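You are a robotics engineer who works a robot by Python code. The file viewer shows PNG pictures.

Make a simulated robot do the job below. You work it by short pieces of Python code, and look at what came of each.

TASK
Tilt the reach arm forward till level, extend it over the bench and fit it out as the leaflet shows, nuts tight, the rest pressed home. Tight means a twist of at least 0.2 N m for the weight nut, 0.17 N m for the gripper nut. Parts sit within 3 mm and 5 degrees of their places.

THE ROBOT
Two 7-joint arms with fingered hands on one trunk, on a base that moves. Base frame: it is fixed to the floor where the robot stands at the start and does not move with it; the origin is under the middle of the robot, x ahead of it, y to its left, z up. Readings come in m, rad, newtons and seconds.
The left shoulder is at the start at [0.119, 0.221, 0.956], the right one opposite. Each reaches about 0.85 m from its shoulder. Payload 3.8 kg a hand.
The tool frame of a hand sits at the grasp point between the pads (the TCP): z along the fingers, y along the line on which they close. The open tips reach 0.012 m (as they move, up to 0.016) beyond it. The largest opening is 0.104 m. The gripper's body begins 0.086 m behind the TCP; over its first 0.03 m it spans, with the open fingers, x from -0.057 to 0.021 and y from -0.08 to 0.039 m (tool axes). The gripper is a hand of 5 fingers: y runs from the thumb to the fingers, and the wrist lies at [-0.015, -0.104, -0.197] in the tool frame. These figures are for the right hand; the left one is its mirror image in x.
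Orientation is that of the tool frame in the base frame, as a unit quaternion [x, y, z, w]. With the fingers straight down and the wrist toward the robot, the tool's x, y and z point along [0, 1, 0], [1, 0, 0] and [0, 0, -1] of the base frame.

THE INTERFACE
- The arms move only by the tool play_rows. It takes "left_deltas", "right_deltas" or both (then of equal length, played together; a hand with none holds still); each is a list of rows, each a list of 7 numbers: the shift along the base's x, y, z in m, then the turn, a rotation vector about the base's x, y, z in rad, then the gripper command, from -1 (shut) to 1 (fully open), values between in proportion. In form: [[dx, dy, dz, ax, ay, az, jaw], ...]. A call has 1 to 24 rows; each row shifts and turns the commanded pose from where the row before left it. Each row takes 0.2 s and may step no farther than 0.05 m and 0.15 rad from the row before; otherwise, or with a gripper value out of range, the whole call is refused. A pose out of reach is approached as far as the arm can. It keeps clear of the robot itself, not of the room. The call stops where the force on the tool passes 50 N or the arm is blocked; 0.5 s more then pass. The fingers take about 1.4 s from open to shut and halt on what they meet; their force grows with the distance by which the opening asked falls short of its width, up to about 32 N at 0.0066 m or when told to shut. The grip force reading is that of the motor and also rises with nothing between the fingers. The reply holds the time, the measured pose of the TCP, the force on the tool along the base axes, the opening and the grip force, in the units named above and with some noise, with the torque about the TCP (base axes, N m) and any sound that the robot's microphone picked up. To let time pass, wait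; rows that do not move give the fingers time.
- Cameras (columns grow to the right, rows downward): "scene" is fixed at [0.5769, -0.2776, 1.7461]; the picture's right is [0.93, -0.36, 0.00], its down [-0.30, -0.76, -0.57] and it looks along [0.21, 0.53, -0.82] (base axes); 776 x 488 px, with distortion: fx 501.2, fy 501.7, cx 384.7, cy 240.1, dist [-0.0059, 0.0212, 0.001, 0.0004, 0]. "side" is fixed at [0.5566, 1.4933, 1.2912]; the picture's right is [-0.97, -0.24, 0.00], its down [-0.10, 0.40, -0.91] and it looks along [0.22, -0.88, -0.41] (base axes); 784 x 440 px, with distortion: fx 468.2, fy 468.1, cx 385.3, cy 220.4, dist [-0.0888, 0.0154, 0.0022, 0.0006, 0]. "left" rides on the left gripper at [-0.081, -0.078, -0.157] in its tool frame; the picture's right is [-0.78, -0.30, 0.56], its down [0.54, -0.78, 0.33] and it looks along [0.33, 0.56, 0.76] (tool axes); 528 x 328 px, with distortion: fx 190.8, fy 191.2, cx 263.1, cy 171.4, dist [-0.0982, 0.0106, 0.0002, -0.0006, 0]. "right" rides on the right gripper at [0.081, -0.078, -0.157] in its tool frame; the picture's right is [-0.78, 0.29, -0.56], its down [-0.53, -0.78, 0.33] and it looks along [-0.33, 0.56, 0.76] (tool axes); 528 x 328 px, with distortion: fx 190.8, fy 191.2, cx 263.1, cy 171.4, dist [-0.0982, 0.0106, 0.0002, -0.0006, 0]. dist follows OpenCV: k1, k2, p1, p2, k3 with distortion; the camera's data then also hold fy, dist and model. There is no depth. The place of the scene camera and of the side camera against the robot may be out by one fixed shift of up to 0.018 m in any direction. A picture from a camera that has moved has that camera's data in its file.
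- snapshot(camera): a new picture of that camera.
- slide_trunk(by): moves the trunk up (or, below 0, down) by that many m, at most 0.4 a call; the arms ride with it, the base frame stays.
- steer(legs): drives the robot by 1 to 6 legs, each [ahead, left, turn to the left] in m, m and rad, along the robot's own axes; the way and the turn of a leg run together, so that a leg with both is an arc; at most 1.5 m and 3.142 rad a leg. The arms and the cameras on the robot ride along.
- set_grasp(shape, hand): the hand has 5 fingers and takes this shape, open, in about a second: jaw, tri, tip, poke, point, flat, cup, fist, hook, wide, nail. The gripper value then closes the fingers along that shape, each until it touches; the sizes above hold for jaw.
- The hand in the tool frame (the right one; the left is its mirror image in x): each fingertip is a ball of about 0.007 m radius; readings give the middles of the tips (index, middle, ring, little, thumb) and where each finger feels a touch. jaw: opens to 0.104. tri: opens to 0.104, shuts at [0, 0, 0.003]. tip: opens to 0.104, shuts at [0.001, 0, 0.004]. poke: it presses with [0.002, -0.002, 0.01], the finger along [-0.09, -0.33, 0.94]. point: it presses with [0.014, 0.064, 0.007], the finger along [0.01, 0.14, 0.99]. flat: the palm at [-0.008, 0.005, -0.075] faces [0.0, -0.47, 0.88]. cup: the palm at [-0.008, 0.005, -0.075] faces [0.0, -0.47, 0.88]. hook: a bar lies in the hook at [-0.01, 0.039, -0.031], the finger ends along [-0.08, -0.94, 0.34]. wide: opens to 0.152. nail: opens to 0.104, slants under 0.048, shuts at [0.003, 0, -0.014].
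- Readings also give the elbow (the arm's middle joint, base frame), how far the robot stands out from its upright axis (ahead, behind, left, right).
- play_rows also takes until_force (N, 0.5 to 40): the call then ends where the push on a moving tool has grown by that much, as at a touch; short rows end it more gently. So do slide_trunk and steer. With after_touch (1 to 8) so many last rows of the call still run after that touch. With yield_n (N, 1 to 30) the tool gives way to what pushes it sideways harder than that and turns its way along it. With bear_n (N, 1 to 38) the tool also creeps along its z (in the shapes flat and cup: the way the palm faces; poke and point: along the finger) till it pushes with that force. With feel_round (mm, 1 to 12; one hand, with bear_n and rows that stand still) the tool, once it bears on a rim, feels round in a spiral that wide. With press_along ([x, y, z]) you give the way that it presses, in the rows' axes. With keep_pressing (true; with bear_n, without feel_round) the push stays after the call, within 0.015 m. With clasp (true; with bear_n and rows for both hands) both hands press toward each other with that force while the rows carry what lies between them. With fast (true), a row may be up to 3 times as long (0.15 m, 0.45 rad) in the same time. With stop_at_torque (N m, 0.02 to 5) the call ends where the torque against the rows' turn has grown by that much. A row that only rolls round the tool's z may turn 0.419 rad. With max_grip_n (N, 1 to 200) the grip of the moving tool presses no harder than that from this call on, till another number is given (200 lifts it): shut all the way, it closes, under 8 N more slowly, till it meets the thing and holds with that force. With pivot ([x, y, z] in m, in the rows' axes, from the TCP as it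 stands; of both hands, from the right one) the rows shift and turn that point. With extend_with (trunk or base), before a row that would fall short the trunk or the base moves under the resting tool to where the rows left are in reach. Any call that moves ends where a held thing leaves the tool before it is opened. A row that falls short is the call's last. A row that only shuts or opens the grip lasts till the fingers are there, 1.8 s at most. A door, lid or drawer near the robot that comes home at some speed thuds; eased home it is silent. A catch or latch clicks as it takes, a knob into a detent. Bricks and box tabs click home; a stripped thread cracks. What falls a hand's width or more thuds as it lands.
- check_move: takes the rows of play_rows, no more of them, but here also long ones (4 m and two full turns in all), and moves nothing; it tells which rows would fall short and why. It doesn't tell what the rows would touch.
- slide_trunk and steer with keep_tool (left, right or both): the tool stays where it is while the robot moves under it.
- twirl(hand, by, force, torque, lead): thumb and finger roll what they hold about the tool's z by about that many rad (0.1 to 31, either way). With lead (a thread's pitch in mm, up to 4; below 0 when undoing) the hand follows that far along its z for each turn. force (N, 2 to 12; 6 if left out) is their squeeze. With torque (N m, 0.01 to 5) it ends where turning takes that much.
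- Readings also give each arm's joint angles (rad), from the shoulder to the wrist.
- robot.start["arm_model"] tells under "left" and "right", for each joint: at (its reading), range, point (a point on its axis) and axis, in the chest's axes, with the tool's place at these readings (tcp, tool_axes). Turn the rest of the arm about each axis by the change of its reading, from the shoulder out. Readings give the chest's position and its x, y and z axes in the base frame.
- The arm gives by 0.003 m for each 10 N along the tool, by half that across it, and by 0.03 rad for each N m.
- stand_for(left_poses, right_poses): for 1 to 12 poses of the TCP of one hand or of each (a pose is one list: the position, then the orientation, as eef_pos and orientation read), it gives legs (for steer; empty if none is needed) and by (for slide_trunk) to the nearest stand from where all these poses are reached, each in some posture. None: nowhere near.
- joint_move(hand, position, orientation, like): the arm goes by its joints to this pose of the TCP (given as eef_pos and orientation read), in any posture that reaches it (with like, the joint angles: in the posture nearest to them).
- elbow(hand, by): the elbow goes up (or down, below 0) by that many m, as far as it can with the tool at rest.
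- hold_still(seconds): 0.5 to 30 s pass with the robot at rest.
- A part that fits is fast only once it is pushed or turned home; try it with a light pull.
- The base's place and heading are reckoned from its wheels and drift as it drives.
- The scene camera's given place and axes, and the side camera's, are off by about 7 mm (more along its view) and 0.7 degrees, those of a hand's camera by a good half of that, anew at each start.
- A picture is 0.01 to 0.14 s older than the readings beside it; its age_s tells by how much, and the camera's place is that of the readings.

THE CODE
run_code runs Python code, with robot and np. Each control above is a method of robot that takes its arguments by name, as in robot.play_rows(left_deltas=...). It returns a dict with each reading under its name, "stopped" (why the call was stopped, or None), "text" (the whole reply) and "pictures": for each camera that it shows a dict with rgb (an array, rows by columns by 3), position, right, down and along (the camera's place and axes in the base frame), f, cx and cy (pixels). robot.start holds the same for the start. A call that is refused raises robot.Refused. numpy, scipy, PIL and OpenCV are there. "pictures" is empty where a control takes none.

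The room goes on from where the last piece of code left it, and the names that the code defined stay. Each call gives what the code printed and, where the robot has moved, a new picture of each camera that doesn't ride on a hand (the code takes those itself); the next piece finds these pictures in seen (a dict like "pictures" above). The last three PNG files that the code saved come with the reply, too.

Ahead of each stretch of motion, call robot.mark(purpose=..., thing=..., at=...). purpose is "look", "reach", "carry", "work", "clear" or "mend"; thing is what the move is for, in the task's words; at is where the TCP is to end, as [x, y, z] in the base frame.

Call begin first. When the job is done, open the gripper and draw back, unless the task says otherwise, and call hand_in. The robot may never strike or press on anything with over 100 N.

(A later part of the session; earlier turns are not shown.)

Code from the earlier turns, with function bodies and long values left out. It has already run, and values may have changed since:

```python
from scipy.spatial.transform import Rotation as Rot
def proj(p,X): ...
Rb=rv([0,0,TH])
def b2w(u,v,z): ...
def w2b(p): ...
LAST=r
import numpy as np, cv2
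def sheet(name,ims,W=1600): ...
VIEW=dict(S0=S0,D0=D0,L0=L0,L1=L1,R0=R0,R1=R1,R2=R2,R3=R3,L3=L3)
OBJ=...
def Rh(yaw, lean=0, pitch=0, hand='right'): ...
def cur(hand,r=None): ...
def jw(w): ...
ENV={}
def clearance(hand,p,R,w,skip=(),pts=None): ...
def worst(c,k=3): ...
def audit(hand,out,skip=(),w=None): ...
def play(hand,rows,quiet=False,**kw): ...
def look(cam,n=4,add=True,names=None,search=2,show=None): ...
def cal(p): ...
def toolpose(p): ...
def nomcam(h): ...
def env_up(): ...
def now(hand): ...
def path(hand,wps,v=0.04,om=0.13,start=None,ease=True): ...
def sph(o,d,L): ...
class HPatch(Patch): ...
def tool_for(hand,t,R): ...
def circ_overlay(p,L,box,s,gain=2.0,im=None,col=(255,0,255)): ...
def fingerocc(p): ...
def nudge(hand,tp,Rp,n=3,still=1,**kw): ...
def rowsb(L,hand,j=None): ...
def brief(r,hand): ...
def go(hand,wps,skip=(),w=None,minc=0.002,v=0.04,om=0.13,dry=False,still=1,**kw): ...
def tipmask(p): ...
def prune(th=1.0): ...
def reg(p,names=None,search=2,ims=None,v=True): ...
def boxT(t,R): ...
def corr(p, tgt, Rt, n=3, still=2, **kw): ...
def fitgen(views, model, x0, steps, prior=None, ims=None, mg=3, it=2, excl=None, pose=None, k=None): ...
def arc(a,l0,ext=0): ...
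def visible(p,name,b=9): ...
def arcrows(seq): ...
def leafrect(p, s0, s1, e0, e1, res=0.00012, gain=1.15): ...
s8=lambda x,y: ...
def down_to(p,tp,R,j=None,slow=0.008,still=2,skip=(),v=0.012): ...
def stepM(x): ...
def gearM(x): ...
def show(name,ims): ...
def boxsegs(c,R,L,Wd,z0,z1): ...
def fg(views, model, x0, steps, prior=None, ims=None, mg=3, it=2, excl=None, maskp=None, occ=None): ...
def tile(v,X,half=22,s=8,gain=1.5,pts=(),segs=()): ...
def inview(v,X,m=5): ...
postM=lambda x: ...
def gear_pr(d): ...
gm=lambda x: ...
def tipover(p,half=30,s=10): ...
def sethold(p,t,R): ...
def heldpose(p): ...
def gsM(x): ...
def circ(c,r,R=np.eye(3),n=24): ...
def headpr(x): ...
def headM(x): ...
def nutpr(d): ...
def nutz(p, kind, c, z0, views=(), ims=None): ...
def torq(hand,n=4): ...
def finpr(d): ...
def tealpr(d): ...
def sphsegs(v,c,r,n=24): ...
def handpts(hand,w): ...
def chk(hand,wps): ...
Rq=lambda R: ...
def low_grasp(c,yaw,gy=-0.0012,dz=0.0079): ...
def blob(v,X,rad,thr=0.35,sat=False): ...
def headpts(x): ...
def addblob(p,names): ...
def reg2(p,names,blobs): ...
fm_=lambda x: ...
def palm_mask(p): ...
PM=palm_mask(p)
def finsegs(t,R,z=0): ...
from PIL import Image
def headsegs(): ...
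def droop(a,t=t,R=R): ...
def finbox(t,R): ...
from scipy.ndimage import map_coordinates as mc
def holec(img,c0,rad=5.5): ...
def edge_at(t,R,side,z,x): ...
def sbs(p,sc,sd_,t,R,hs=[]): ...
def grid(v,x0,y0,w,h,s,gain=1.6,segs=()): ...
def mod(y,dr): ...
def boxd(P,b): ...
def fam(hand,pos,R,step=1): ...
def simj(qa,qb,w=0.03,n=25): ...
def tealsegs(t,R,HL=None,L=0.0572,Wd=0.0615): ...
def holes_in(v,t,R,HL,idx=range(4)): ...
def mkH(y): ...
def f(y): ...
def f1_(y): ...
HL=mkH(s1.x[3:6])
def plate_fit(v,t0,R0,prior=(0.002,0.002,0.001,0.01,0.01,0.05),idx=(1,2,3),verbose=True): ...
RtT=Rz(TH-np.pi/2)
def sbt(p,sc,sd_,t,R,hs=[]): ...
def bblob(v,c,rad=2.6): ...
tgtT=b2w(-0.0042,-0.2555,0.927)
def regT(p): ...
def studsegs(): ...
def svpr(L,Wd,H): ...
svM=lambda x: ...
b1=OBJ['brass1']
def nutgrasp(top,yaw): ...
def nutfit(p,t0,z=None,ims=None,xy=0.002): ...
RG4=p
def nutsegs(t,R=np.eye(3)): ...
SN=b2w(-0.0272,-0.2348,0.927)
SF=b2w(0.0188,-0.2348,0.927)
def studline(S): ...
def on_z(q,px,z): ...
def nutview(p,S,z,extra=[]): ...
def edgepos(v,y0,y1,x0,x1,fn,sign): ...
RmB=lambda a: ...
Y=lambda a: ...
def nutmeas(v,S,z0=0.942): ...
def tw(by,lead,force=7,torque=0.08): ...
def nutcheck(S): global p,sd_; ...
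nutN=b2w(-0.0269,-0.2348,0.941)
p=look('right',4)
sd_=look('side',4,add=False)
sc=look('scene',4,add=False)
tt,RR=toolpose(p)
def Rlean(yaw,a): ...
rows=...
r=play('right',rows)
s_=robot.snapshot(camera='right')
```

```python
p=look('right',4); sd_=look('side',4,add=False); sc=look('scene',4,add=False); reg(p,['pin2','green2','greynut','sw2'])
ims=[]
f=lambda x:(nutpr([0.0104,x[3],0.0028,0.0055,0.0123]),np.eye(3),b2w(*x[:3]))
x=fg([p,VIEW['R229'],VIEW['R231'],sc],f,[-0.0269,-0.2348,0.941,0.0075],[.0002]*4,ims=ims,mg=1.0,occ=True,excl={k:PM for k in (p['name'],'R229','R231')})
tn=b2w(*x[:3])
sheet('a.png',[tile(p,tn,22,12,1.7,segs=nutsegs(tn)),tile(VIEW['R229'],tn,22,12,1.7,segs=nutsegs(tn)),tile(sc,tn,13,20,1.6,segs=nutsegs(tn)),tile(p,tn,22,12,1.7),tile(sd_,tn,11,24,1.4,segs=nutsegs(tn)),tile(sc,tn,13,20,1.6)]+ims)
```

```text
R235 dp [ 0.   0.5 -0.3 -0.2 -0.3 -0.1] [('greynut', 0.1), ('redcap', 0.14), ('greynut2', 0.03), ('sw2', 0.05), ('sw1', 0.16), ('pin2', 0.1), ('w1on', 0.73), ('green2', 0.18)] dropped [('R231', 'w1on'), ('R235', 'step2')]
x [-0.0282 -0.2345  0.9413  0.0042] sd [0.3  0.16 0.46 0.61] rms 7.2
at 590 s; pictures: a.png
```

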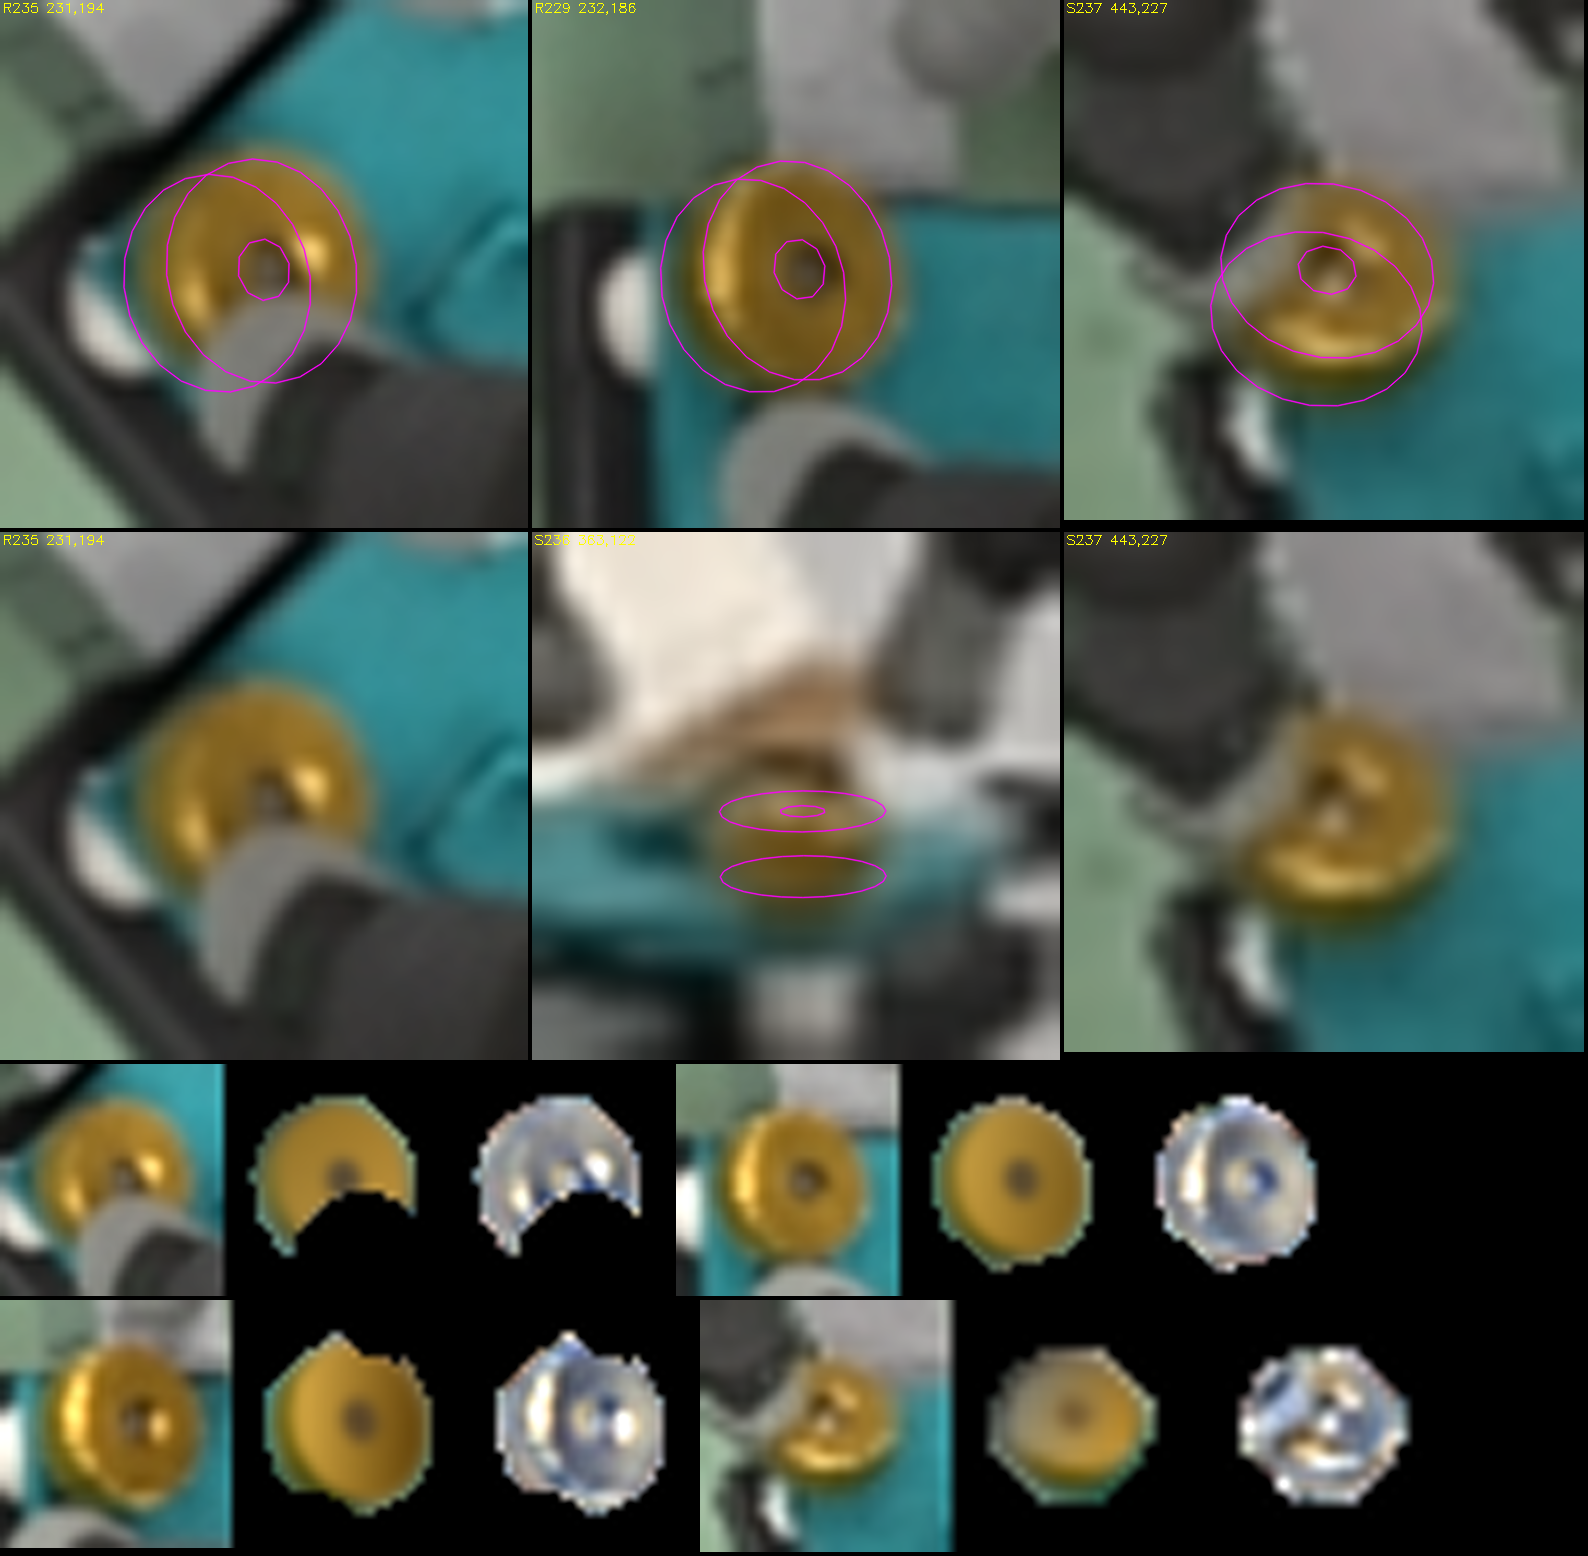

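```python
RmG=lambda a:a[...,0]-0.5*(a[...,1]+a[...,2])
def rim_z(v,S,r0=0.0102,angs=np.radians(np.arange(-40,50,10))):
    q=cal(v); im=RmG(np.asarray(v['rgb'],float)); out=[]
    dirs=np.array(q['along']).copy(); dirs[2]=0; a0=np.arctan2(dirs[1],dirs[0])
    d=S-np.array(q['position']); a0=np.arctan2(d[1],d[0])
    for a in angs:
        e=np.array([np.cos(a0+a),np.sin(a0+a),0]); rs=np.linspace(0.006,0.016,41)
        P=np.array([proj(q,np.r_[S[:2],0.941]+e*r_) for r_ in rs]); g=mc(im,[P[:,1],P[:,0]],order=1)
        mid=0.5*(g[:8].mean()+g[-6:].mean()); k=np.where(g<mid)[0]
        if len(k)==0 or k[0]==0: continue
        k=k[0]; rr=np.interp(mid,[g[k],g[k-1]],[rs[k],rs[k-1]]); X=np.r_[S[:2],0.941]+e*rr
        o=np.array(q['position']); zs=np.linspace(0.93,0.955,26); rad=[np.linalg.norm((o+(X-o)*(z-o[2])/(X[2]-o[2]))[:2]-S[:2]) for z in zs]
        out.append(np.interp(-r0,-np.array(rad),zs))
    return np.median(out),np.std(out)
for k in ('R218','R221','R223','R229','R231','R232','R235'):
    v=VIEW[k]; q=cal(v); ph=tgtT+RtT@HL[3]
    if w2b(ph)[0]>-0.004: ph=tgtT+RtT@HL[2]
    sp=SN.copy(); sp[2]=0.913; P=np.array([proj(q,a) for a,b in circ(sp,0.007,np.eye(3),72)]); i=P[:,0].argmin(); y=int(round(P[i,1])); x=int(P[i,0]); e=edgepos(v,y-1,y+1,x-4,x+4,Y,1)
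    print(k,'rim z %.4f +-%.4f'%rim_z(v,SN),'spacer off %.2f'%(e-P[i,0]),'tool z %.4f'%toolpose(v)[0][2])
# the same measure on the bench
def rim_z_at(v,S,z0):
    global rim_z
    S2=S.copy(); v2=dict(v); q=cal(v); im=RmG(np.asarray(v['rgb'],float)); out=[]; d=S-np.array(q['position']); a0=np.arctan2(d[1],d[0])
    for a in np.radians(np.arange(-40,50,10)):
        e=np.array([np.cos(a0+a),np.sin(a0+a),0]); rs=np.linspace(0.006,0.016,41)
        P=np.array([proj(q,np.r_[S[:2],z0]+e*r_) for r_ in rs]); g=mc(im,[P[:,1],P[:,0]],order=1); mid=0.5*(g[:8].mean()+g[-6:].mean()); k=np.where(g<mid)[0][0]; out.append(np.interp(mid,[g[k],g[k-1]],[rs[k],rs[k-1]]))
    return np.round(np.median(out)*1e3,2)
for k in ('R213','R216'): print(k,'apparent radius on bench',rim_z_at(VIEW[k],b1['p'],b1['p'][2]))
o2=OBJ['orange2']['p']
sheet('a.png',[tile(VIEW['R190'],o2,26,10,1.4),tile(VIEW['R218'],o2,14,18,1.4),tile(sc,o2,13,20,1.4)])
```

```text
R218 rim z 0.9411 +-0.0035 spacer off 0.25 tool z 0.9632
R221 rim z 0.9445 +-0.0007 spacer off 0.10 tool z 0.9442
R223 rim z 0.9433 +-0.0002 spacer off 0.41 tool z 0.9418
R229 rim z 0.9415 +-0.0005 spacer off -0.06 tool z 0.9596
R231 rim z 0.9419 +-0.0002 spacer off 0.39 tool z 0.9413
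R232 rim z 0.9397 +-0.0012 spacer off 0.11 tool z 0.9436
R235 rim z 0.9422 +-0.0002 spacer off 0.33 tool z 0.9613
R213 apparent radius on bench 10.51
R216 apparent radius on bench 10.77
at 590 s; pictures: a.png
```

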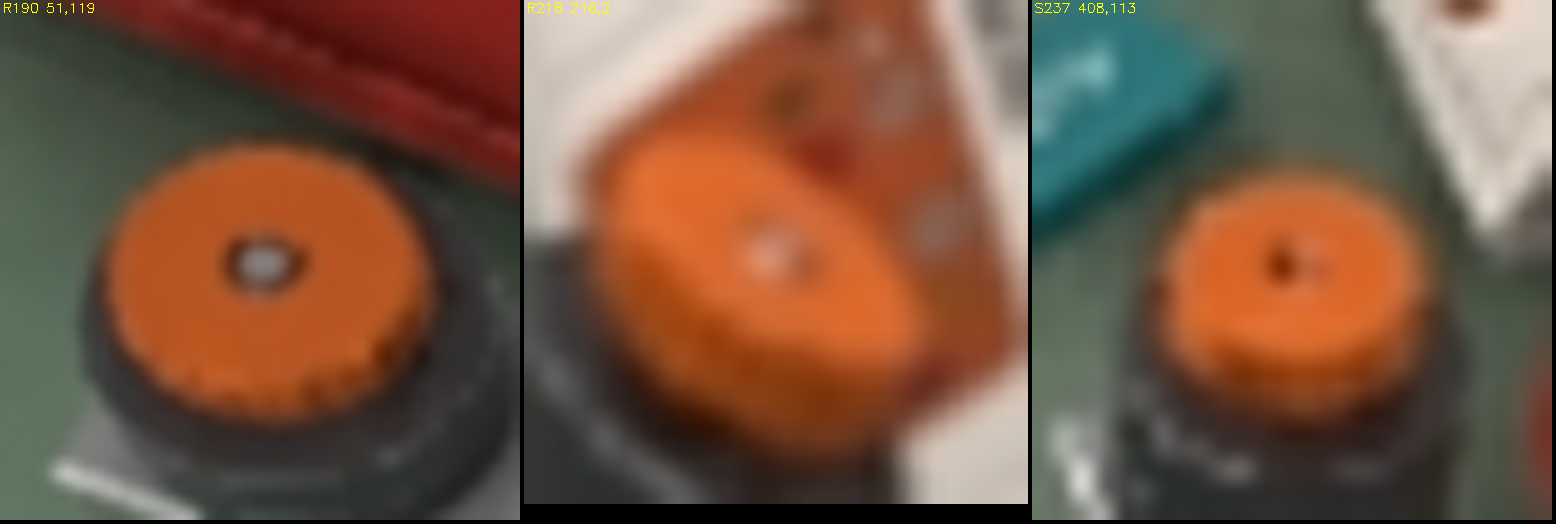

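```python
nutN=b2w(-0.0269,-0.2347,0.941); RN=Rlean(44,-6.5)
def pinch_pose(top,R,depth=0.0039,g=np.array([0.0003,-0.0001,0.0031])): return top-[0,0,depth]-R@g
tp=pinch_pose(nutN,RN); print(w2b(tp))
robot.mark(purpose='work',thing='first brass nut, tighten',at=[float(x) for x in tp])
rows,out=path('right',[(tp+[0,0,0.016],RN,jw(0.029),0.004),(tp+[0,0,0.006],RN,None,0.006),(tp,RN,None,0.003)],start=toolpose(p)); audit('right',out,('studN','tealp','spN'))
r=play('right',rows)
Tb=torq('right',5)
p=look('right',4); sd_=look('side',4,add=False); reg(p,['pin2','green2','greynut','sw2'],v=False); tt,RR=toolpose(p); print('pinch centre in tool',np.round(RR.T@(nutN-[0,0,0.0039]-tt)*1e3,1),np.round(w2b(tt),4))
nutview(p,nutN-[0,0,0.014],0.941)
```

```text
[-0.0269 -0.2351  0.9402]
rows 9 clear [('f2g', 11.4), ('f2g2', 12.4), ('ram', 13.1), ('headp', 14.8)] ik [0.57, 0.63, 0.65, 0.65]
right t 591.6  | b [-0.028  -0.234   0.9396] yaw 43.9 z [ 0.082  0.081 -0.993] F [ 0.2 -0.4 -0.7]  T [-0.02 -0.02  0.03] w 0.0299 g 0.1 tips [[-0.2, 21.6, 3.7], [0.4, -23.5, 3.0]] elb [-0.4  -0.49  1.12] q [ 1.5   1.3  -1.35  1.88  1.68 -0.85 -0.25]
Tz [-0.03, 0.01, -0.01, 0.0, 0.03] mean [-0.014  0.016  0.   ] F [ 0.1  0.1 -0.2] t 593.1 g 0.1
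pinch centre in tool [-0.1 -0.7  1.8] [-0.0266 -0.2342  0.9389]
at 593 s; pictures: scene, side, a.png, c.png
```

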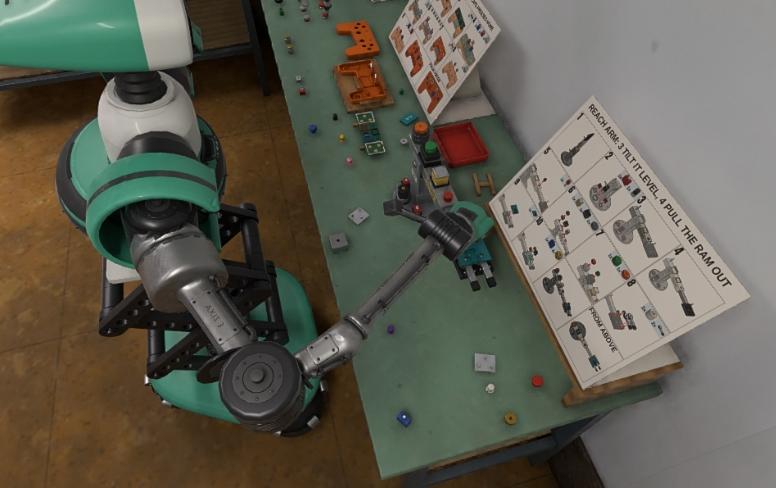

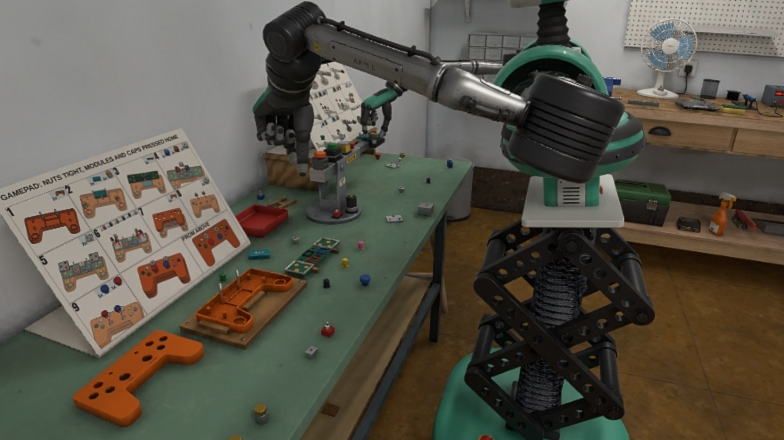

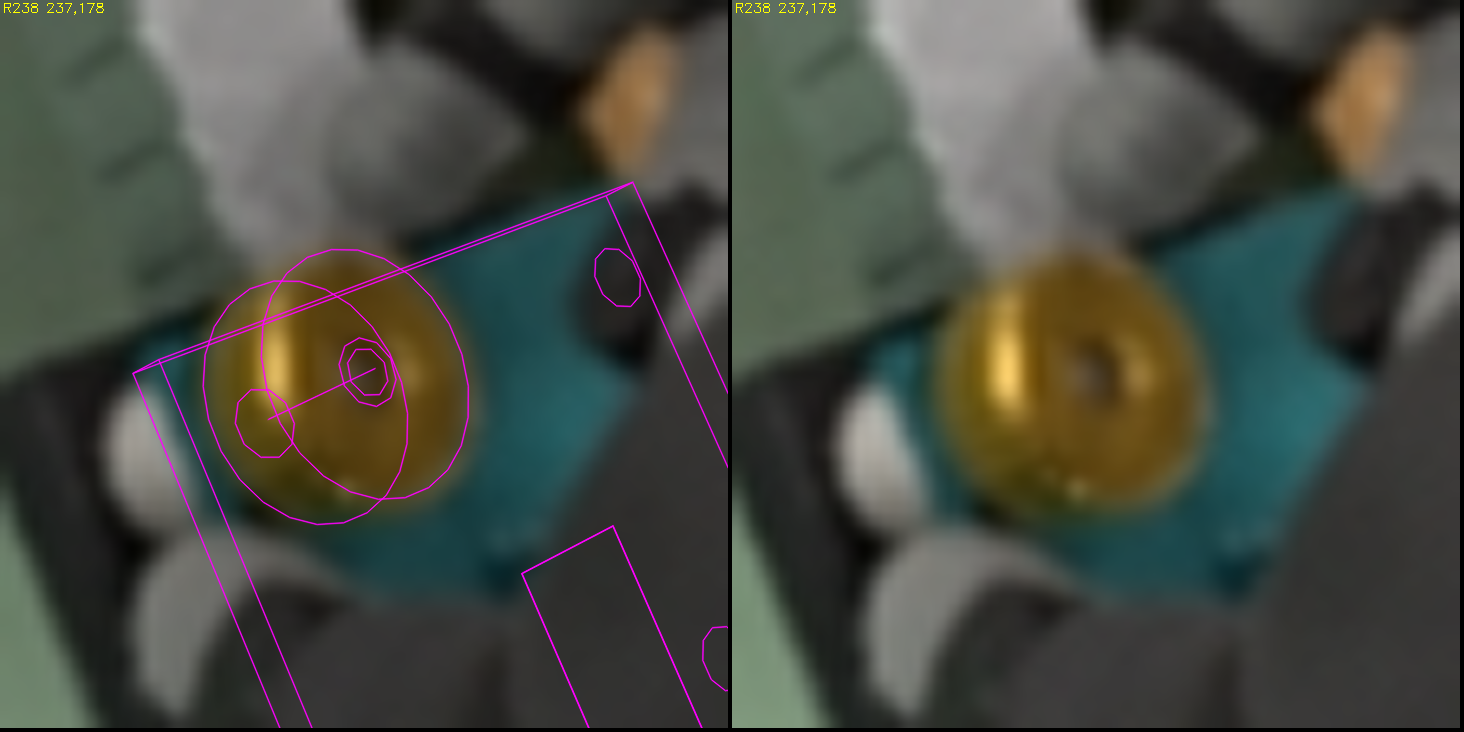

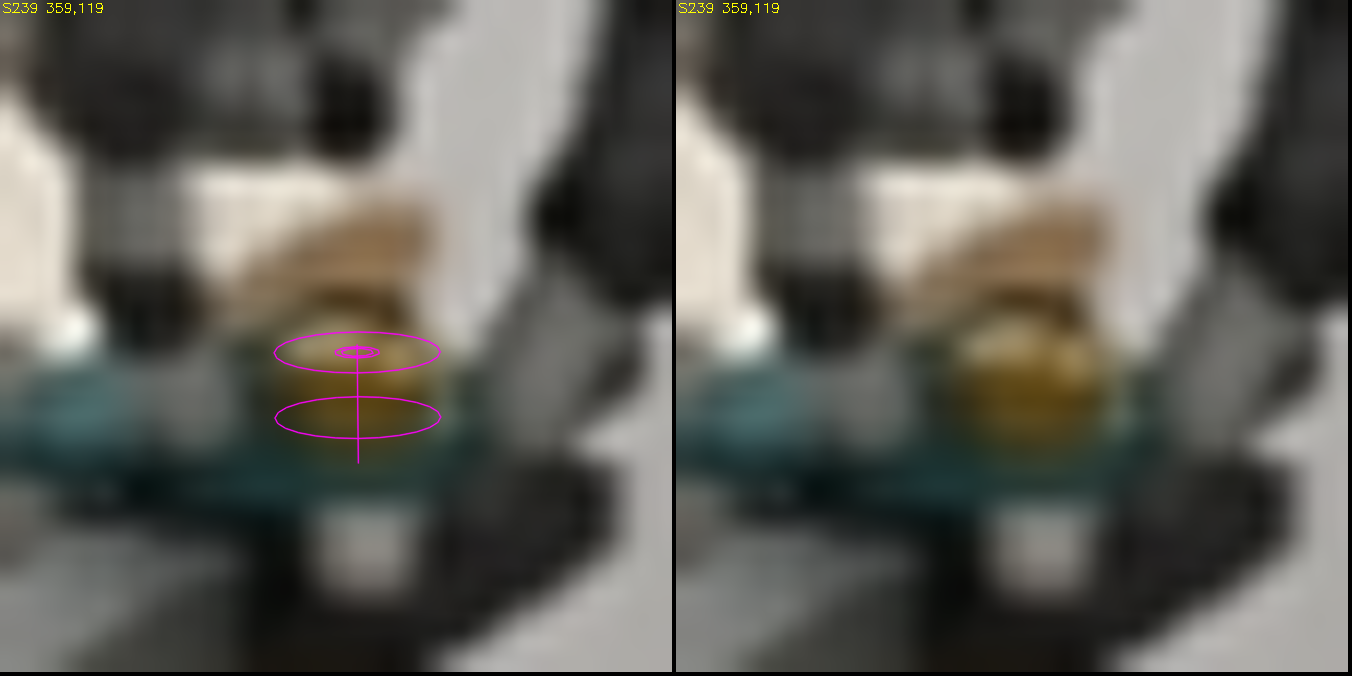

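```python
d=Rb.T@(RR@np.array([-0.0001,-0.0003,0]))+[0,0,0.0005]
r=play('right',rowsb([d],'right',jw(0.024))+rowsb([[0,0,0]]*7,'right',-1),max_grip_n=200)
tc=r['right_touch']; assert r['right_finger_force']>28 and abs(r['right_wrist_force'][2])<4
r=play('right',[[0,0,0,0,0,-0.025,-1]]*12,stop_at_torque=0.2)
print(r['stopped']); T1=torq('right',4)
```

```text
right t 595.3  | b [-0.0296 -0.2335  0.9406] yaw 44.0 z [ 0.077  0.078 -0.994] F [-3.6  2.3  0.1] Fm [-3.6  1.9 -0. ] T [-0.05  0.03  0.01] w 0.0179 g 32.0 tips [[2.9, 10.9, 2.0], [0.4, -14.9, 0.9]] elb [-0.4  -0.48  1.12] q [ 1.5   1.3  -1.35  1.88  1.69 -0.85 -0.25]
   > right_touch: [[0.002, 0.0082, 0.0015], -, -, -, [-0.0008, -0.0106, 0.0017]]
right t 598.4 STOP stopped in row 12 (right hand): the held thing left the tool; the commanded pose is now th | b [-0.0237 -0.2231  0.9415] yaw 29.5 z [ 0.102  0.067 -0.993] F [ 7.3 10.2 -1.5]  T [-0.02 -0.   -0.02] w 0.0065 g 31.9 tips [[2.9, 0.0, -0.1], [12.0, 11.6, -6.1]] elb [-0.4  -0.49  1.12] q [ 1.51  1.3  -1.36  1.99  1.36 -0.83  0.24]
   > right_touch: [[0.0038, 0.0004, -0.0018], -, -, -, -]
stopped in row 12 (right hand): the held thing left the tool; the commanded pose is now the measured one
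Tz [-0.04, -0.03, 0.0, -0.02] mean [ 0.01  -0.01  -0.023] F [ 8.6  9.  -2.2] t 599.6 g 32.4
at 600 s; pictures: scene, side
```

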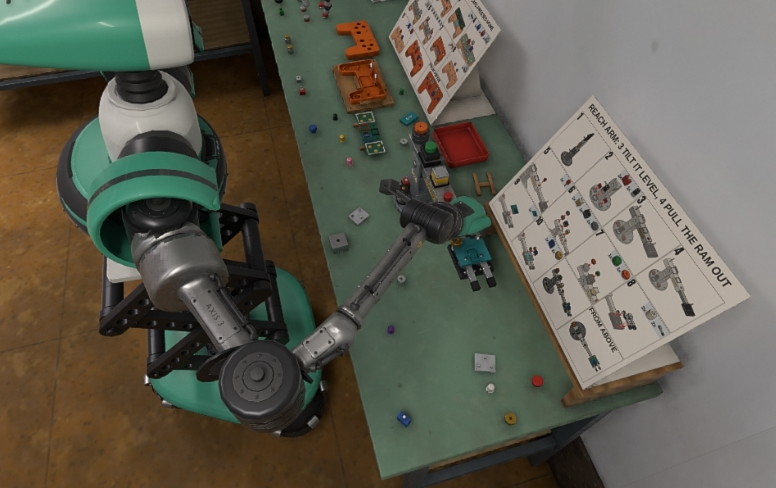

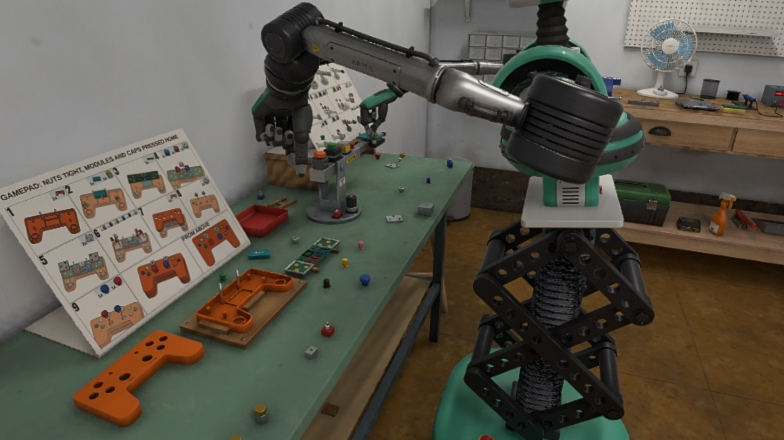

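```python
robot.mark(purpose='clear',thing='first brass nut',at=[float(x) for x in nutN+[0,0,0.03]])
rows=rowsb([[0.0006,0.001,0.004],[0.0006,0.001,0.006],[0,0,0.007]],'right',-1)+rowsb([[0,0,0.008]],'right',jw(0.034))
r=play('right',rows)
ENV['nutN']=(-0.0372,-0.0166,-0.245,-0.2244,0.92,0.9412)
b2=OBJ['brass2']; tp2,RB2=nutgrasp(b2['p'],5); print(w2b(tp2),worst(clearance('right',tp2,RB2,0.032,skip=('brass2',)),4))
t0,R0_=cur('right')
W=[(b2w(-0.03,-0.29,0.985),Rh(22),jw(0.034)),(b2w(-0.025,-0.42,0.95),Rh(10),jw(0.034)),(tp2+[0,0,0.07],RB2,jw(0.034)),(tp2+[0,0,0.028],RB2,jw(0.034),0.02)]
rows=go('right',W,dry=True); print(len(rows))
p=look('right',4); sc=look('scene',4,add=False); reg(p,['pin2','green2','greynut','sw2'])
sheet('a.png',[tile(p,nutN,50,7,1.8,segs=tealsegs(tgtT,RtT)+nutsegs(nutN)),tile(p,nutN,50,7,1.8)]); print('rim z %.4f +-%.4f'%rim_z(p,SN))
```

```text
right t 601.5  | b [-0.0235 -0.224   0.965 ] yaw 29.3 z [ 0.1    0.063 -0.993] F [ 0.6  0.2 -0.6]  T [ 0.03 -0.01  0.  ] w 0.0339 g 0.1 tips [[-0.3, 23.7, 3.9], [-0.5, -25.2, 3.1]] elb [-0.4  -0.48  1.12] q [ 1.54  1.3  -1.33  1.98  1.4  -0.9   0.23]
[-0.0151 -0.5423  0.7934] [('bench', 2.0), ('redcap', 45.0), ('white', 52.2), ('shelf', 62.6)]
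rows 13 clear [('nutN', 16.6), ('brass2', 21.6), ('studN', 22.0), ('studF', 24.7)] ik [0.55, 0.67, 0.87, 1.16, 1.22, 1.22]
check: every row is in reach
right fingertips at the last pose, as now bent (base frame): [[0.917, -0.131, 0.818], [0.888, -0.139, 0.869], [0.885, -0.155, 0.878], [0.884, -0.166, 0.884], [0.868, -0.13, 0.819]]
14
R240 dp [-0.1  0.7 -0.1 -0.1  0.1  0.7] [('greynut', 0.05), ('redcap', 0.07), ('greynut2', 0.27), ('sw2', 0.11), ('sw1', 0.16), ('pin2', 0.27), ('green2', 0.17), ('orange2', 0.72)] dropped [('R235', 'w1on'), ('R240', 'step2'), ('R240', 'w1on'), ('R240', 'w2on')]
rim z 0.9420 +-0.0004
at 602 s; pictures: scene, side, a.png
```

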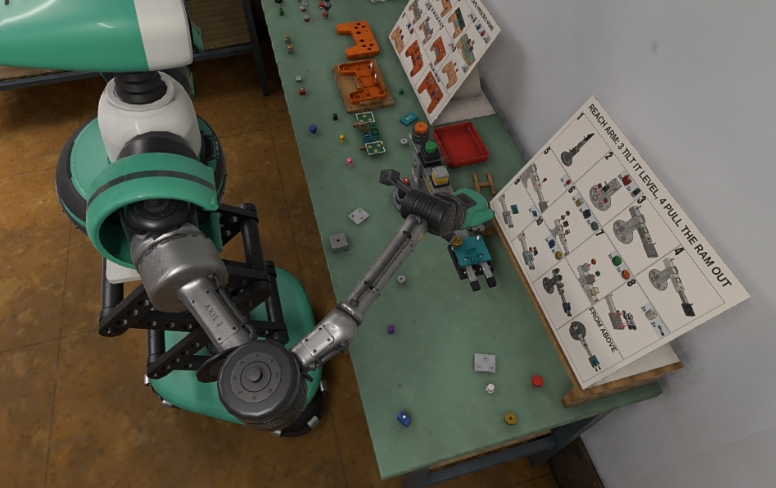

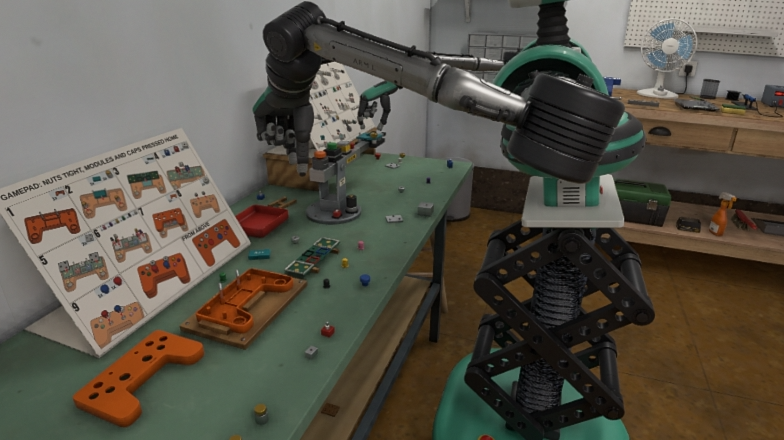

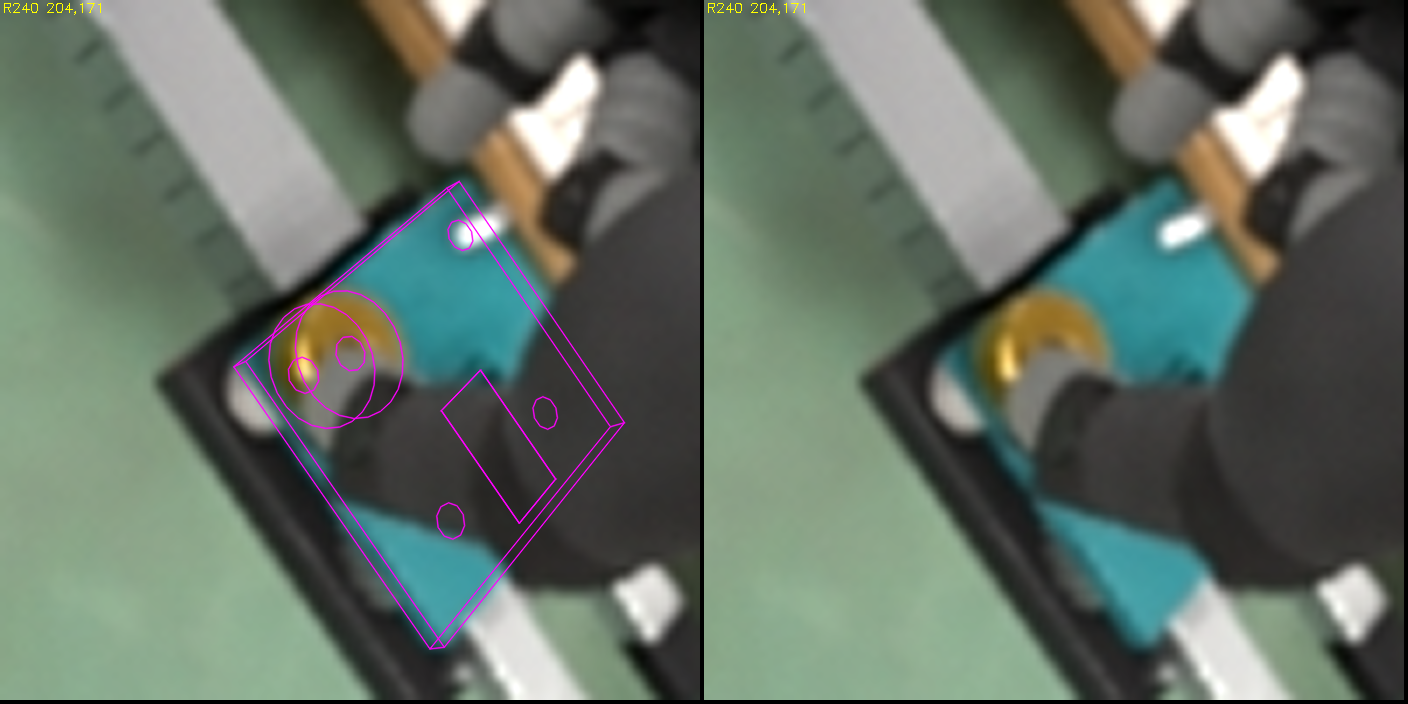

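```python
for yw in (0,-10,-20,-45): print(yw,worst(clearance('right',SF+[0,0,0.014],Rh(yw),0.027,skip=('studF','spF','tealp')),3))
tp2,RB2=nutgrasp(b2['p'],0)
robot.mark(purpose='reach',thing='second brass nut',at=[float(a) for a in tp2])
W=[(b2w(-0.03,-0.29,0.985),Rh(22),jw(0.034)),(b2w(-0.025,-0.42,0.95),Rh(8),jw(0.034)),(tp2+[0,0,0.07],RB2,jw(0.034)),(tp2+[0,0,0.028],RB2,jw(0.034),0.02)]
r=go('right',W,still=2)
p=look('right',4); sc=look('scene',4,add=False)
Image.fromarray(np.clip(p['rgb']*1.3,0,255).astype('uint8')).resize((1584,984),Image.BICUBIC).save('a.png')
ims=[]; reg(p,['brass2','white','redcap'],ims=ims); print(np.round(w2b(b2['p']),4))
sheet('b.png',[tile(p,b2['p'],24,14,1.7,segs=nutsegs(b2['p'])),tile(p,b2['p'],24,14,1.7)]+ims)
```

```text
0 [('nutN', 4.9), ('studN', 11.9), ('ssk', 12.4)]
-10 [('nutN', 5.2), ('ram', 11.9), ('studN', 12.4)]
-20 [('nutN', 6.2), ('ram', 11.7), ('studN', 14.3)]
-45 [('ram', 11.7), ('nutN', 12.3), ('f1g', 14.7)]
rows 13 clear [('nutN', 16.6), ('brass2', 21.6), ('studN', 22.0), ('studF', 24.7)] ik [0.55, 0.66, 0.85, 1.14, 1.2, 1.2]
right t 604.8  | b [-0.0171 -0.541   0.8227] yaw -0.1 z [ 0.005  0.003 -1.   ] F [ 0.5  1.1 -0.4] Fm [ 0.1  0.2 -0.2] T [-0.01 -0.04  0.  ] w 0.0341 g 0.1 tips [[-0.3, 23.7, 3.9], [-0.5, -25.2, 3.1]] elb [-0.43 -0.5   1.11] q [ 1.31  1.41 -1.44  1.31  1.68 -0.64 -0.15]
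R242 dp [ 0.1 -0.3  0.1 -0.1 -0.1 -0.2] [('brass2', 0.08), ('redcap', 0.28), ('white', 0.07)] dropped []
[-0.0159 -0.5415  0.7927]
at 605 s; pictures: scene, side, a.png, b.png
```

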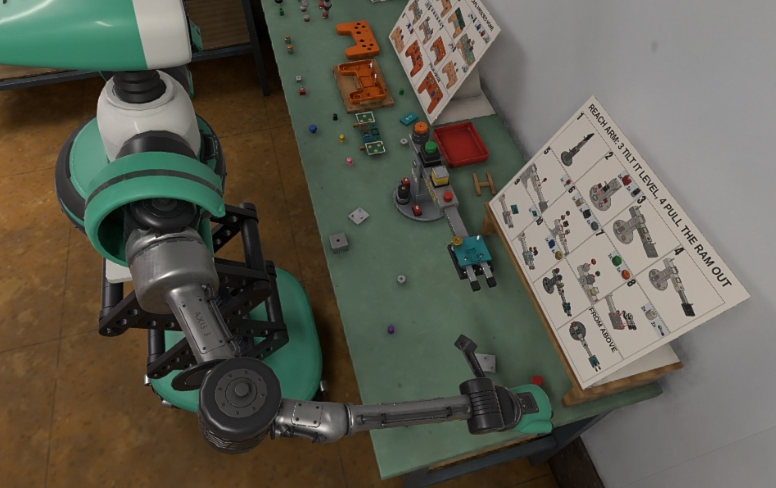

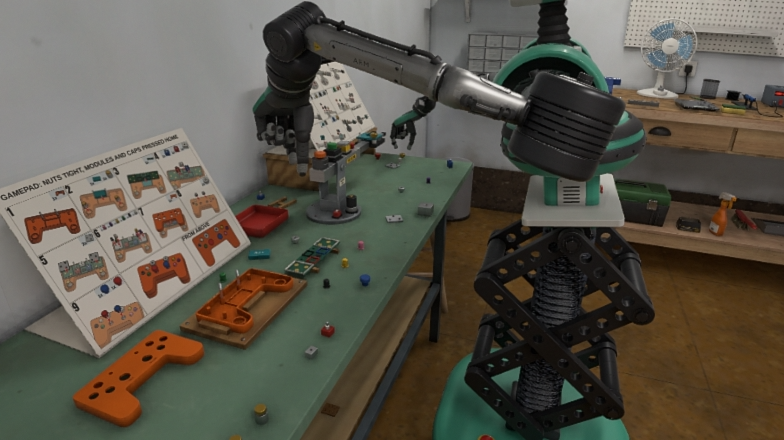

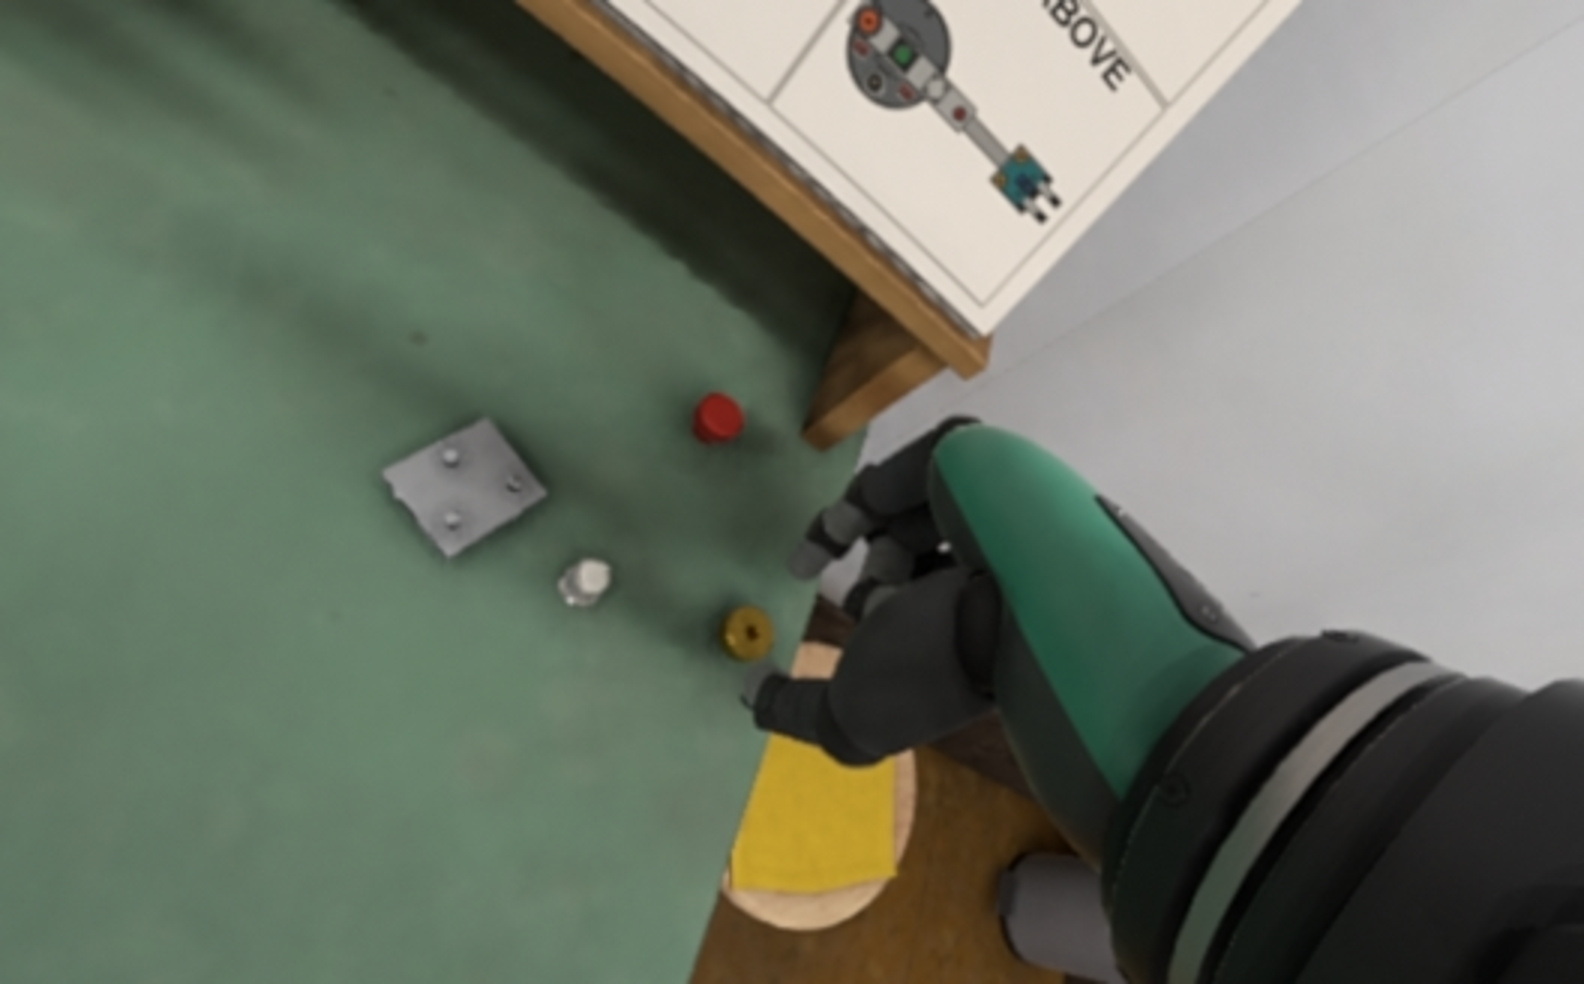

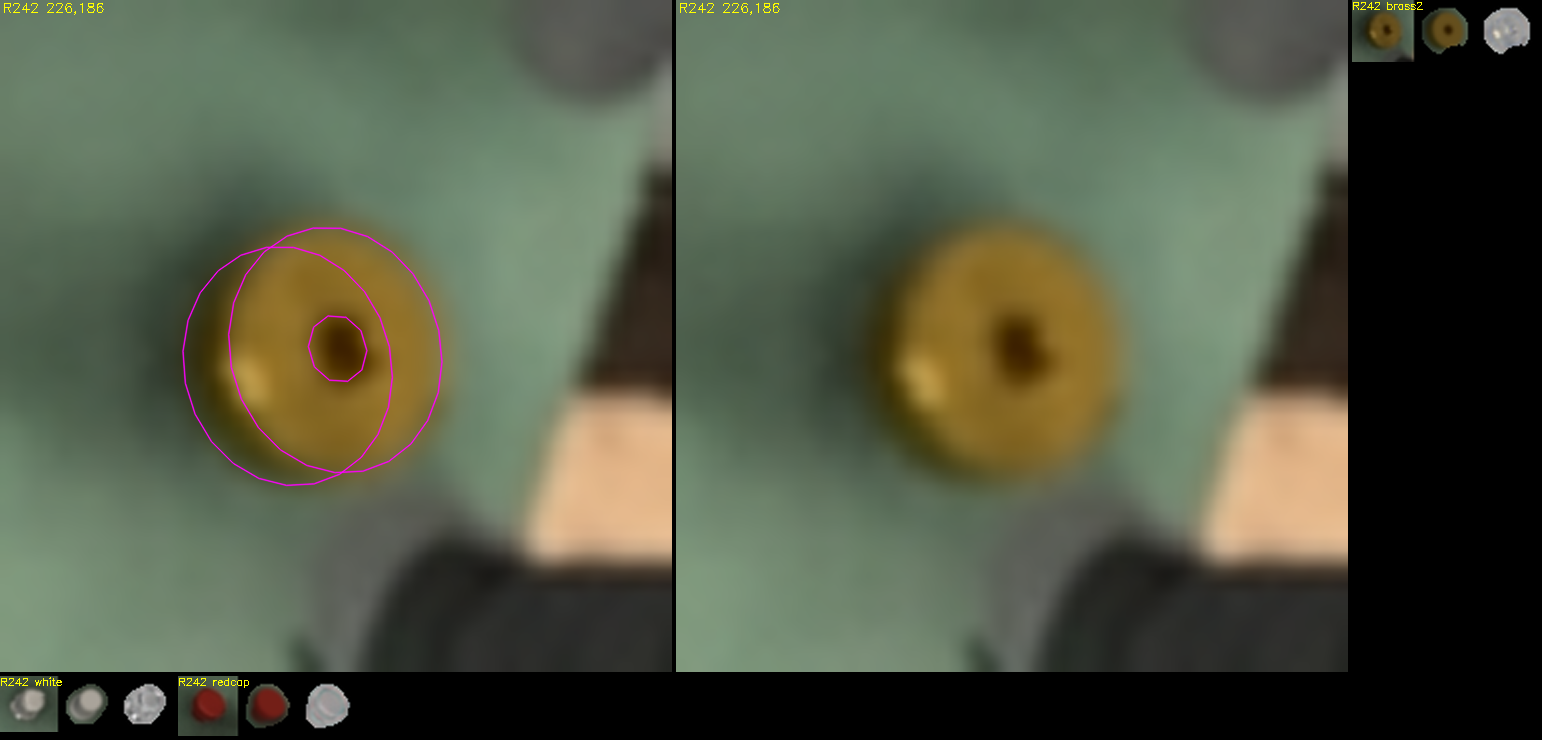

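```python
tp2,RB2=nutgrasp(b2['p'],0); tp2=tp2+RB2@np.array([0.0003,0.0,0])
r=down_to(p,tp2,RB2,j=jw(0.029),still=1,skip=('brass2','bench'),v=0.012)
b2['nomeas']=True
r=play('right',rowsb([[0,0,0]]*4,'right',-1),max_grip_n=14)
p=look('right',4); reg(p,['white','redcap']); RG5=p
sheet('a.png',[grid(p,245,188,38,36,20,gain=2.0),grid(RG4,245,188,38,36,20,gain=2.0)])
print(np.round(w2b(toolpose(p)[0]),4))
```

```text
rows 5 clear [('redcap', 47.4), ('white', 49.8), ('shelf', 62.8), ('leaf', 70.9)] ik [1.21, 1.22, 1.21]
right t 606.3  | b [-0.0168 -0.5413  0.7928] yaw -0.1 z [ 0.003 -0.005 -1.   ] F [-0.6 -1.1  0. ]  T [ 0.02 -0.02  0.  ] w 0.0307 g 0.2 tips [[-0.2, 21.6, 4.4], [-0.7, -22.3, 3.1]] elb [-0.42 -0.5   1.1 ] q [ 1.26  1.37 -1.45  1.26  1.69 -0.58 -0.18]
right t 608.4  | b [-0.0168 -0.5413  0.7927] yaw -0.1 z [ 0.003 -0.005 -1.   ] F [-0.2 -0.4  0.6] Fm [-0.1  0.1 -0. ] T [0.01 0.02 0.02] w 0.0177 g 14.1 tips [[0.9, 13.1, 3.2], [-0.3, -15.9, 1.5]] elb [-0.42 -0.5   1.1 ] q [ 1.26  1.37 -1.45  1.26  1.69 -0.58 -0.18]
   > right_touch: [[0.0003, 0.0082, 0.0032], -, -, -, [0.0014, -0.0105, 0.0024]]
R244 dp [ 0.2 -0.9  0.2 -0.2  0.4 -0.1] [('redcap', 0.07), ('white', 0.08), ('gear2', 0.22)] dropped []
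[-0.0156 -0.5426  0.7932]
at 608 s; pictures: scene, side, a.png
```

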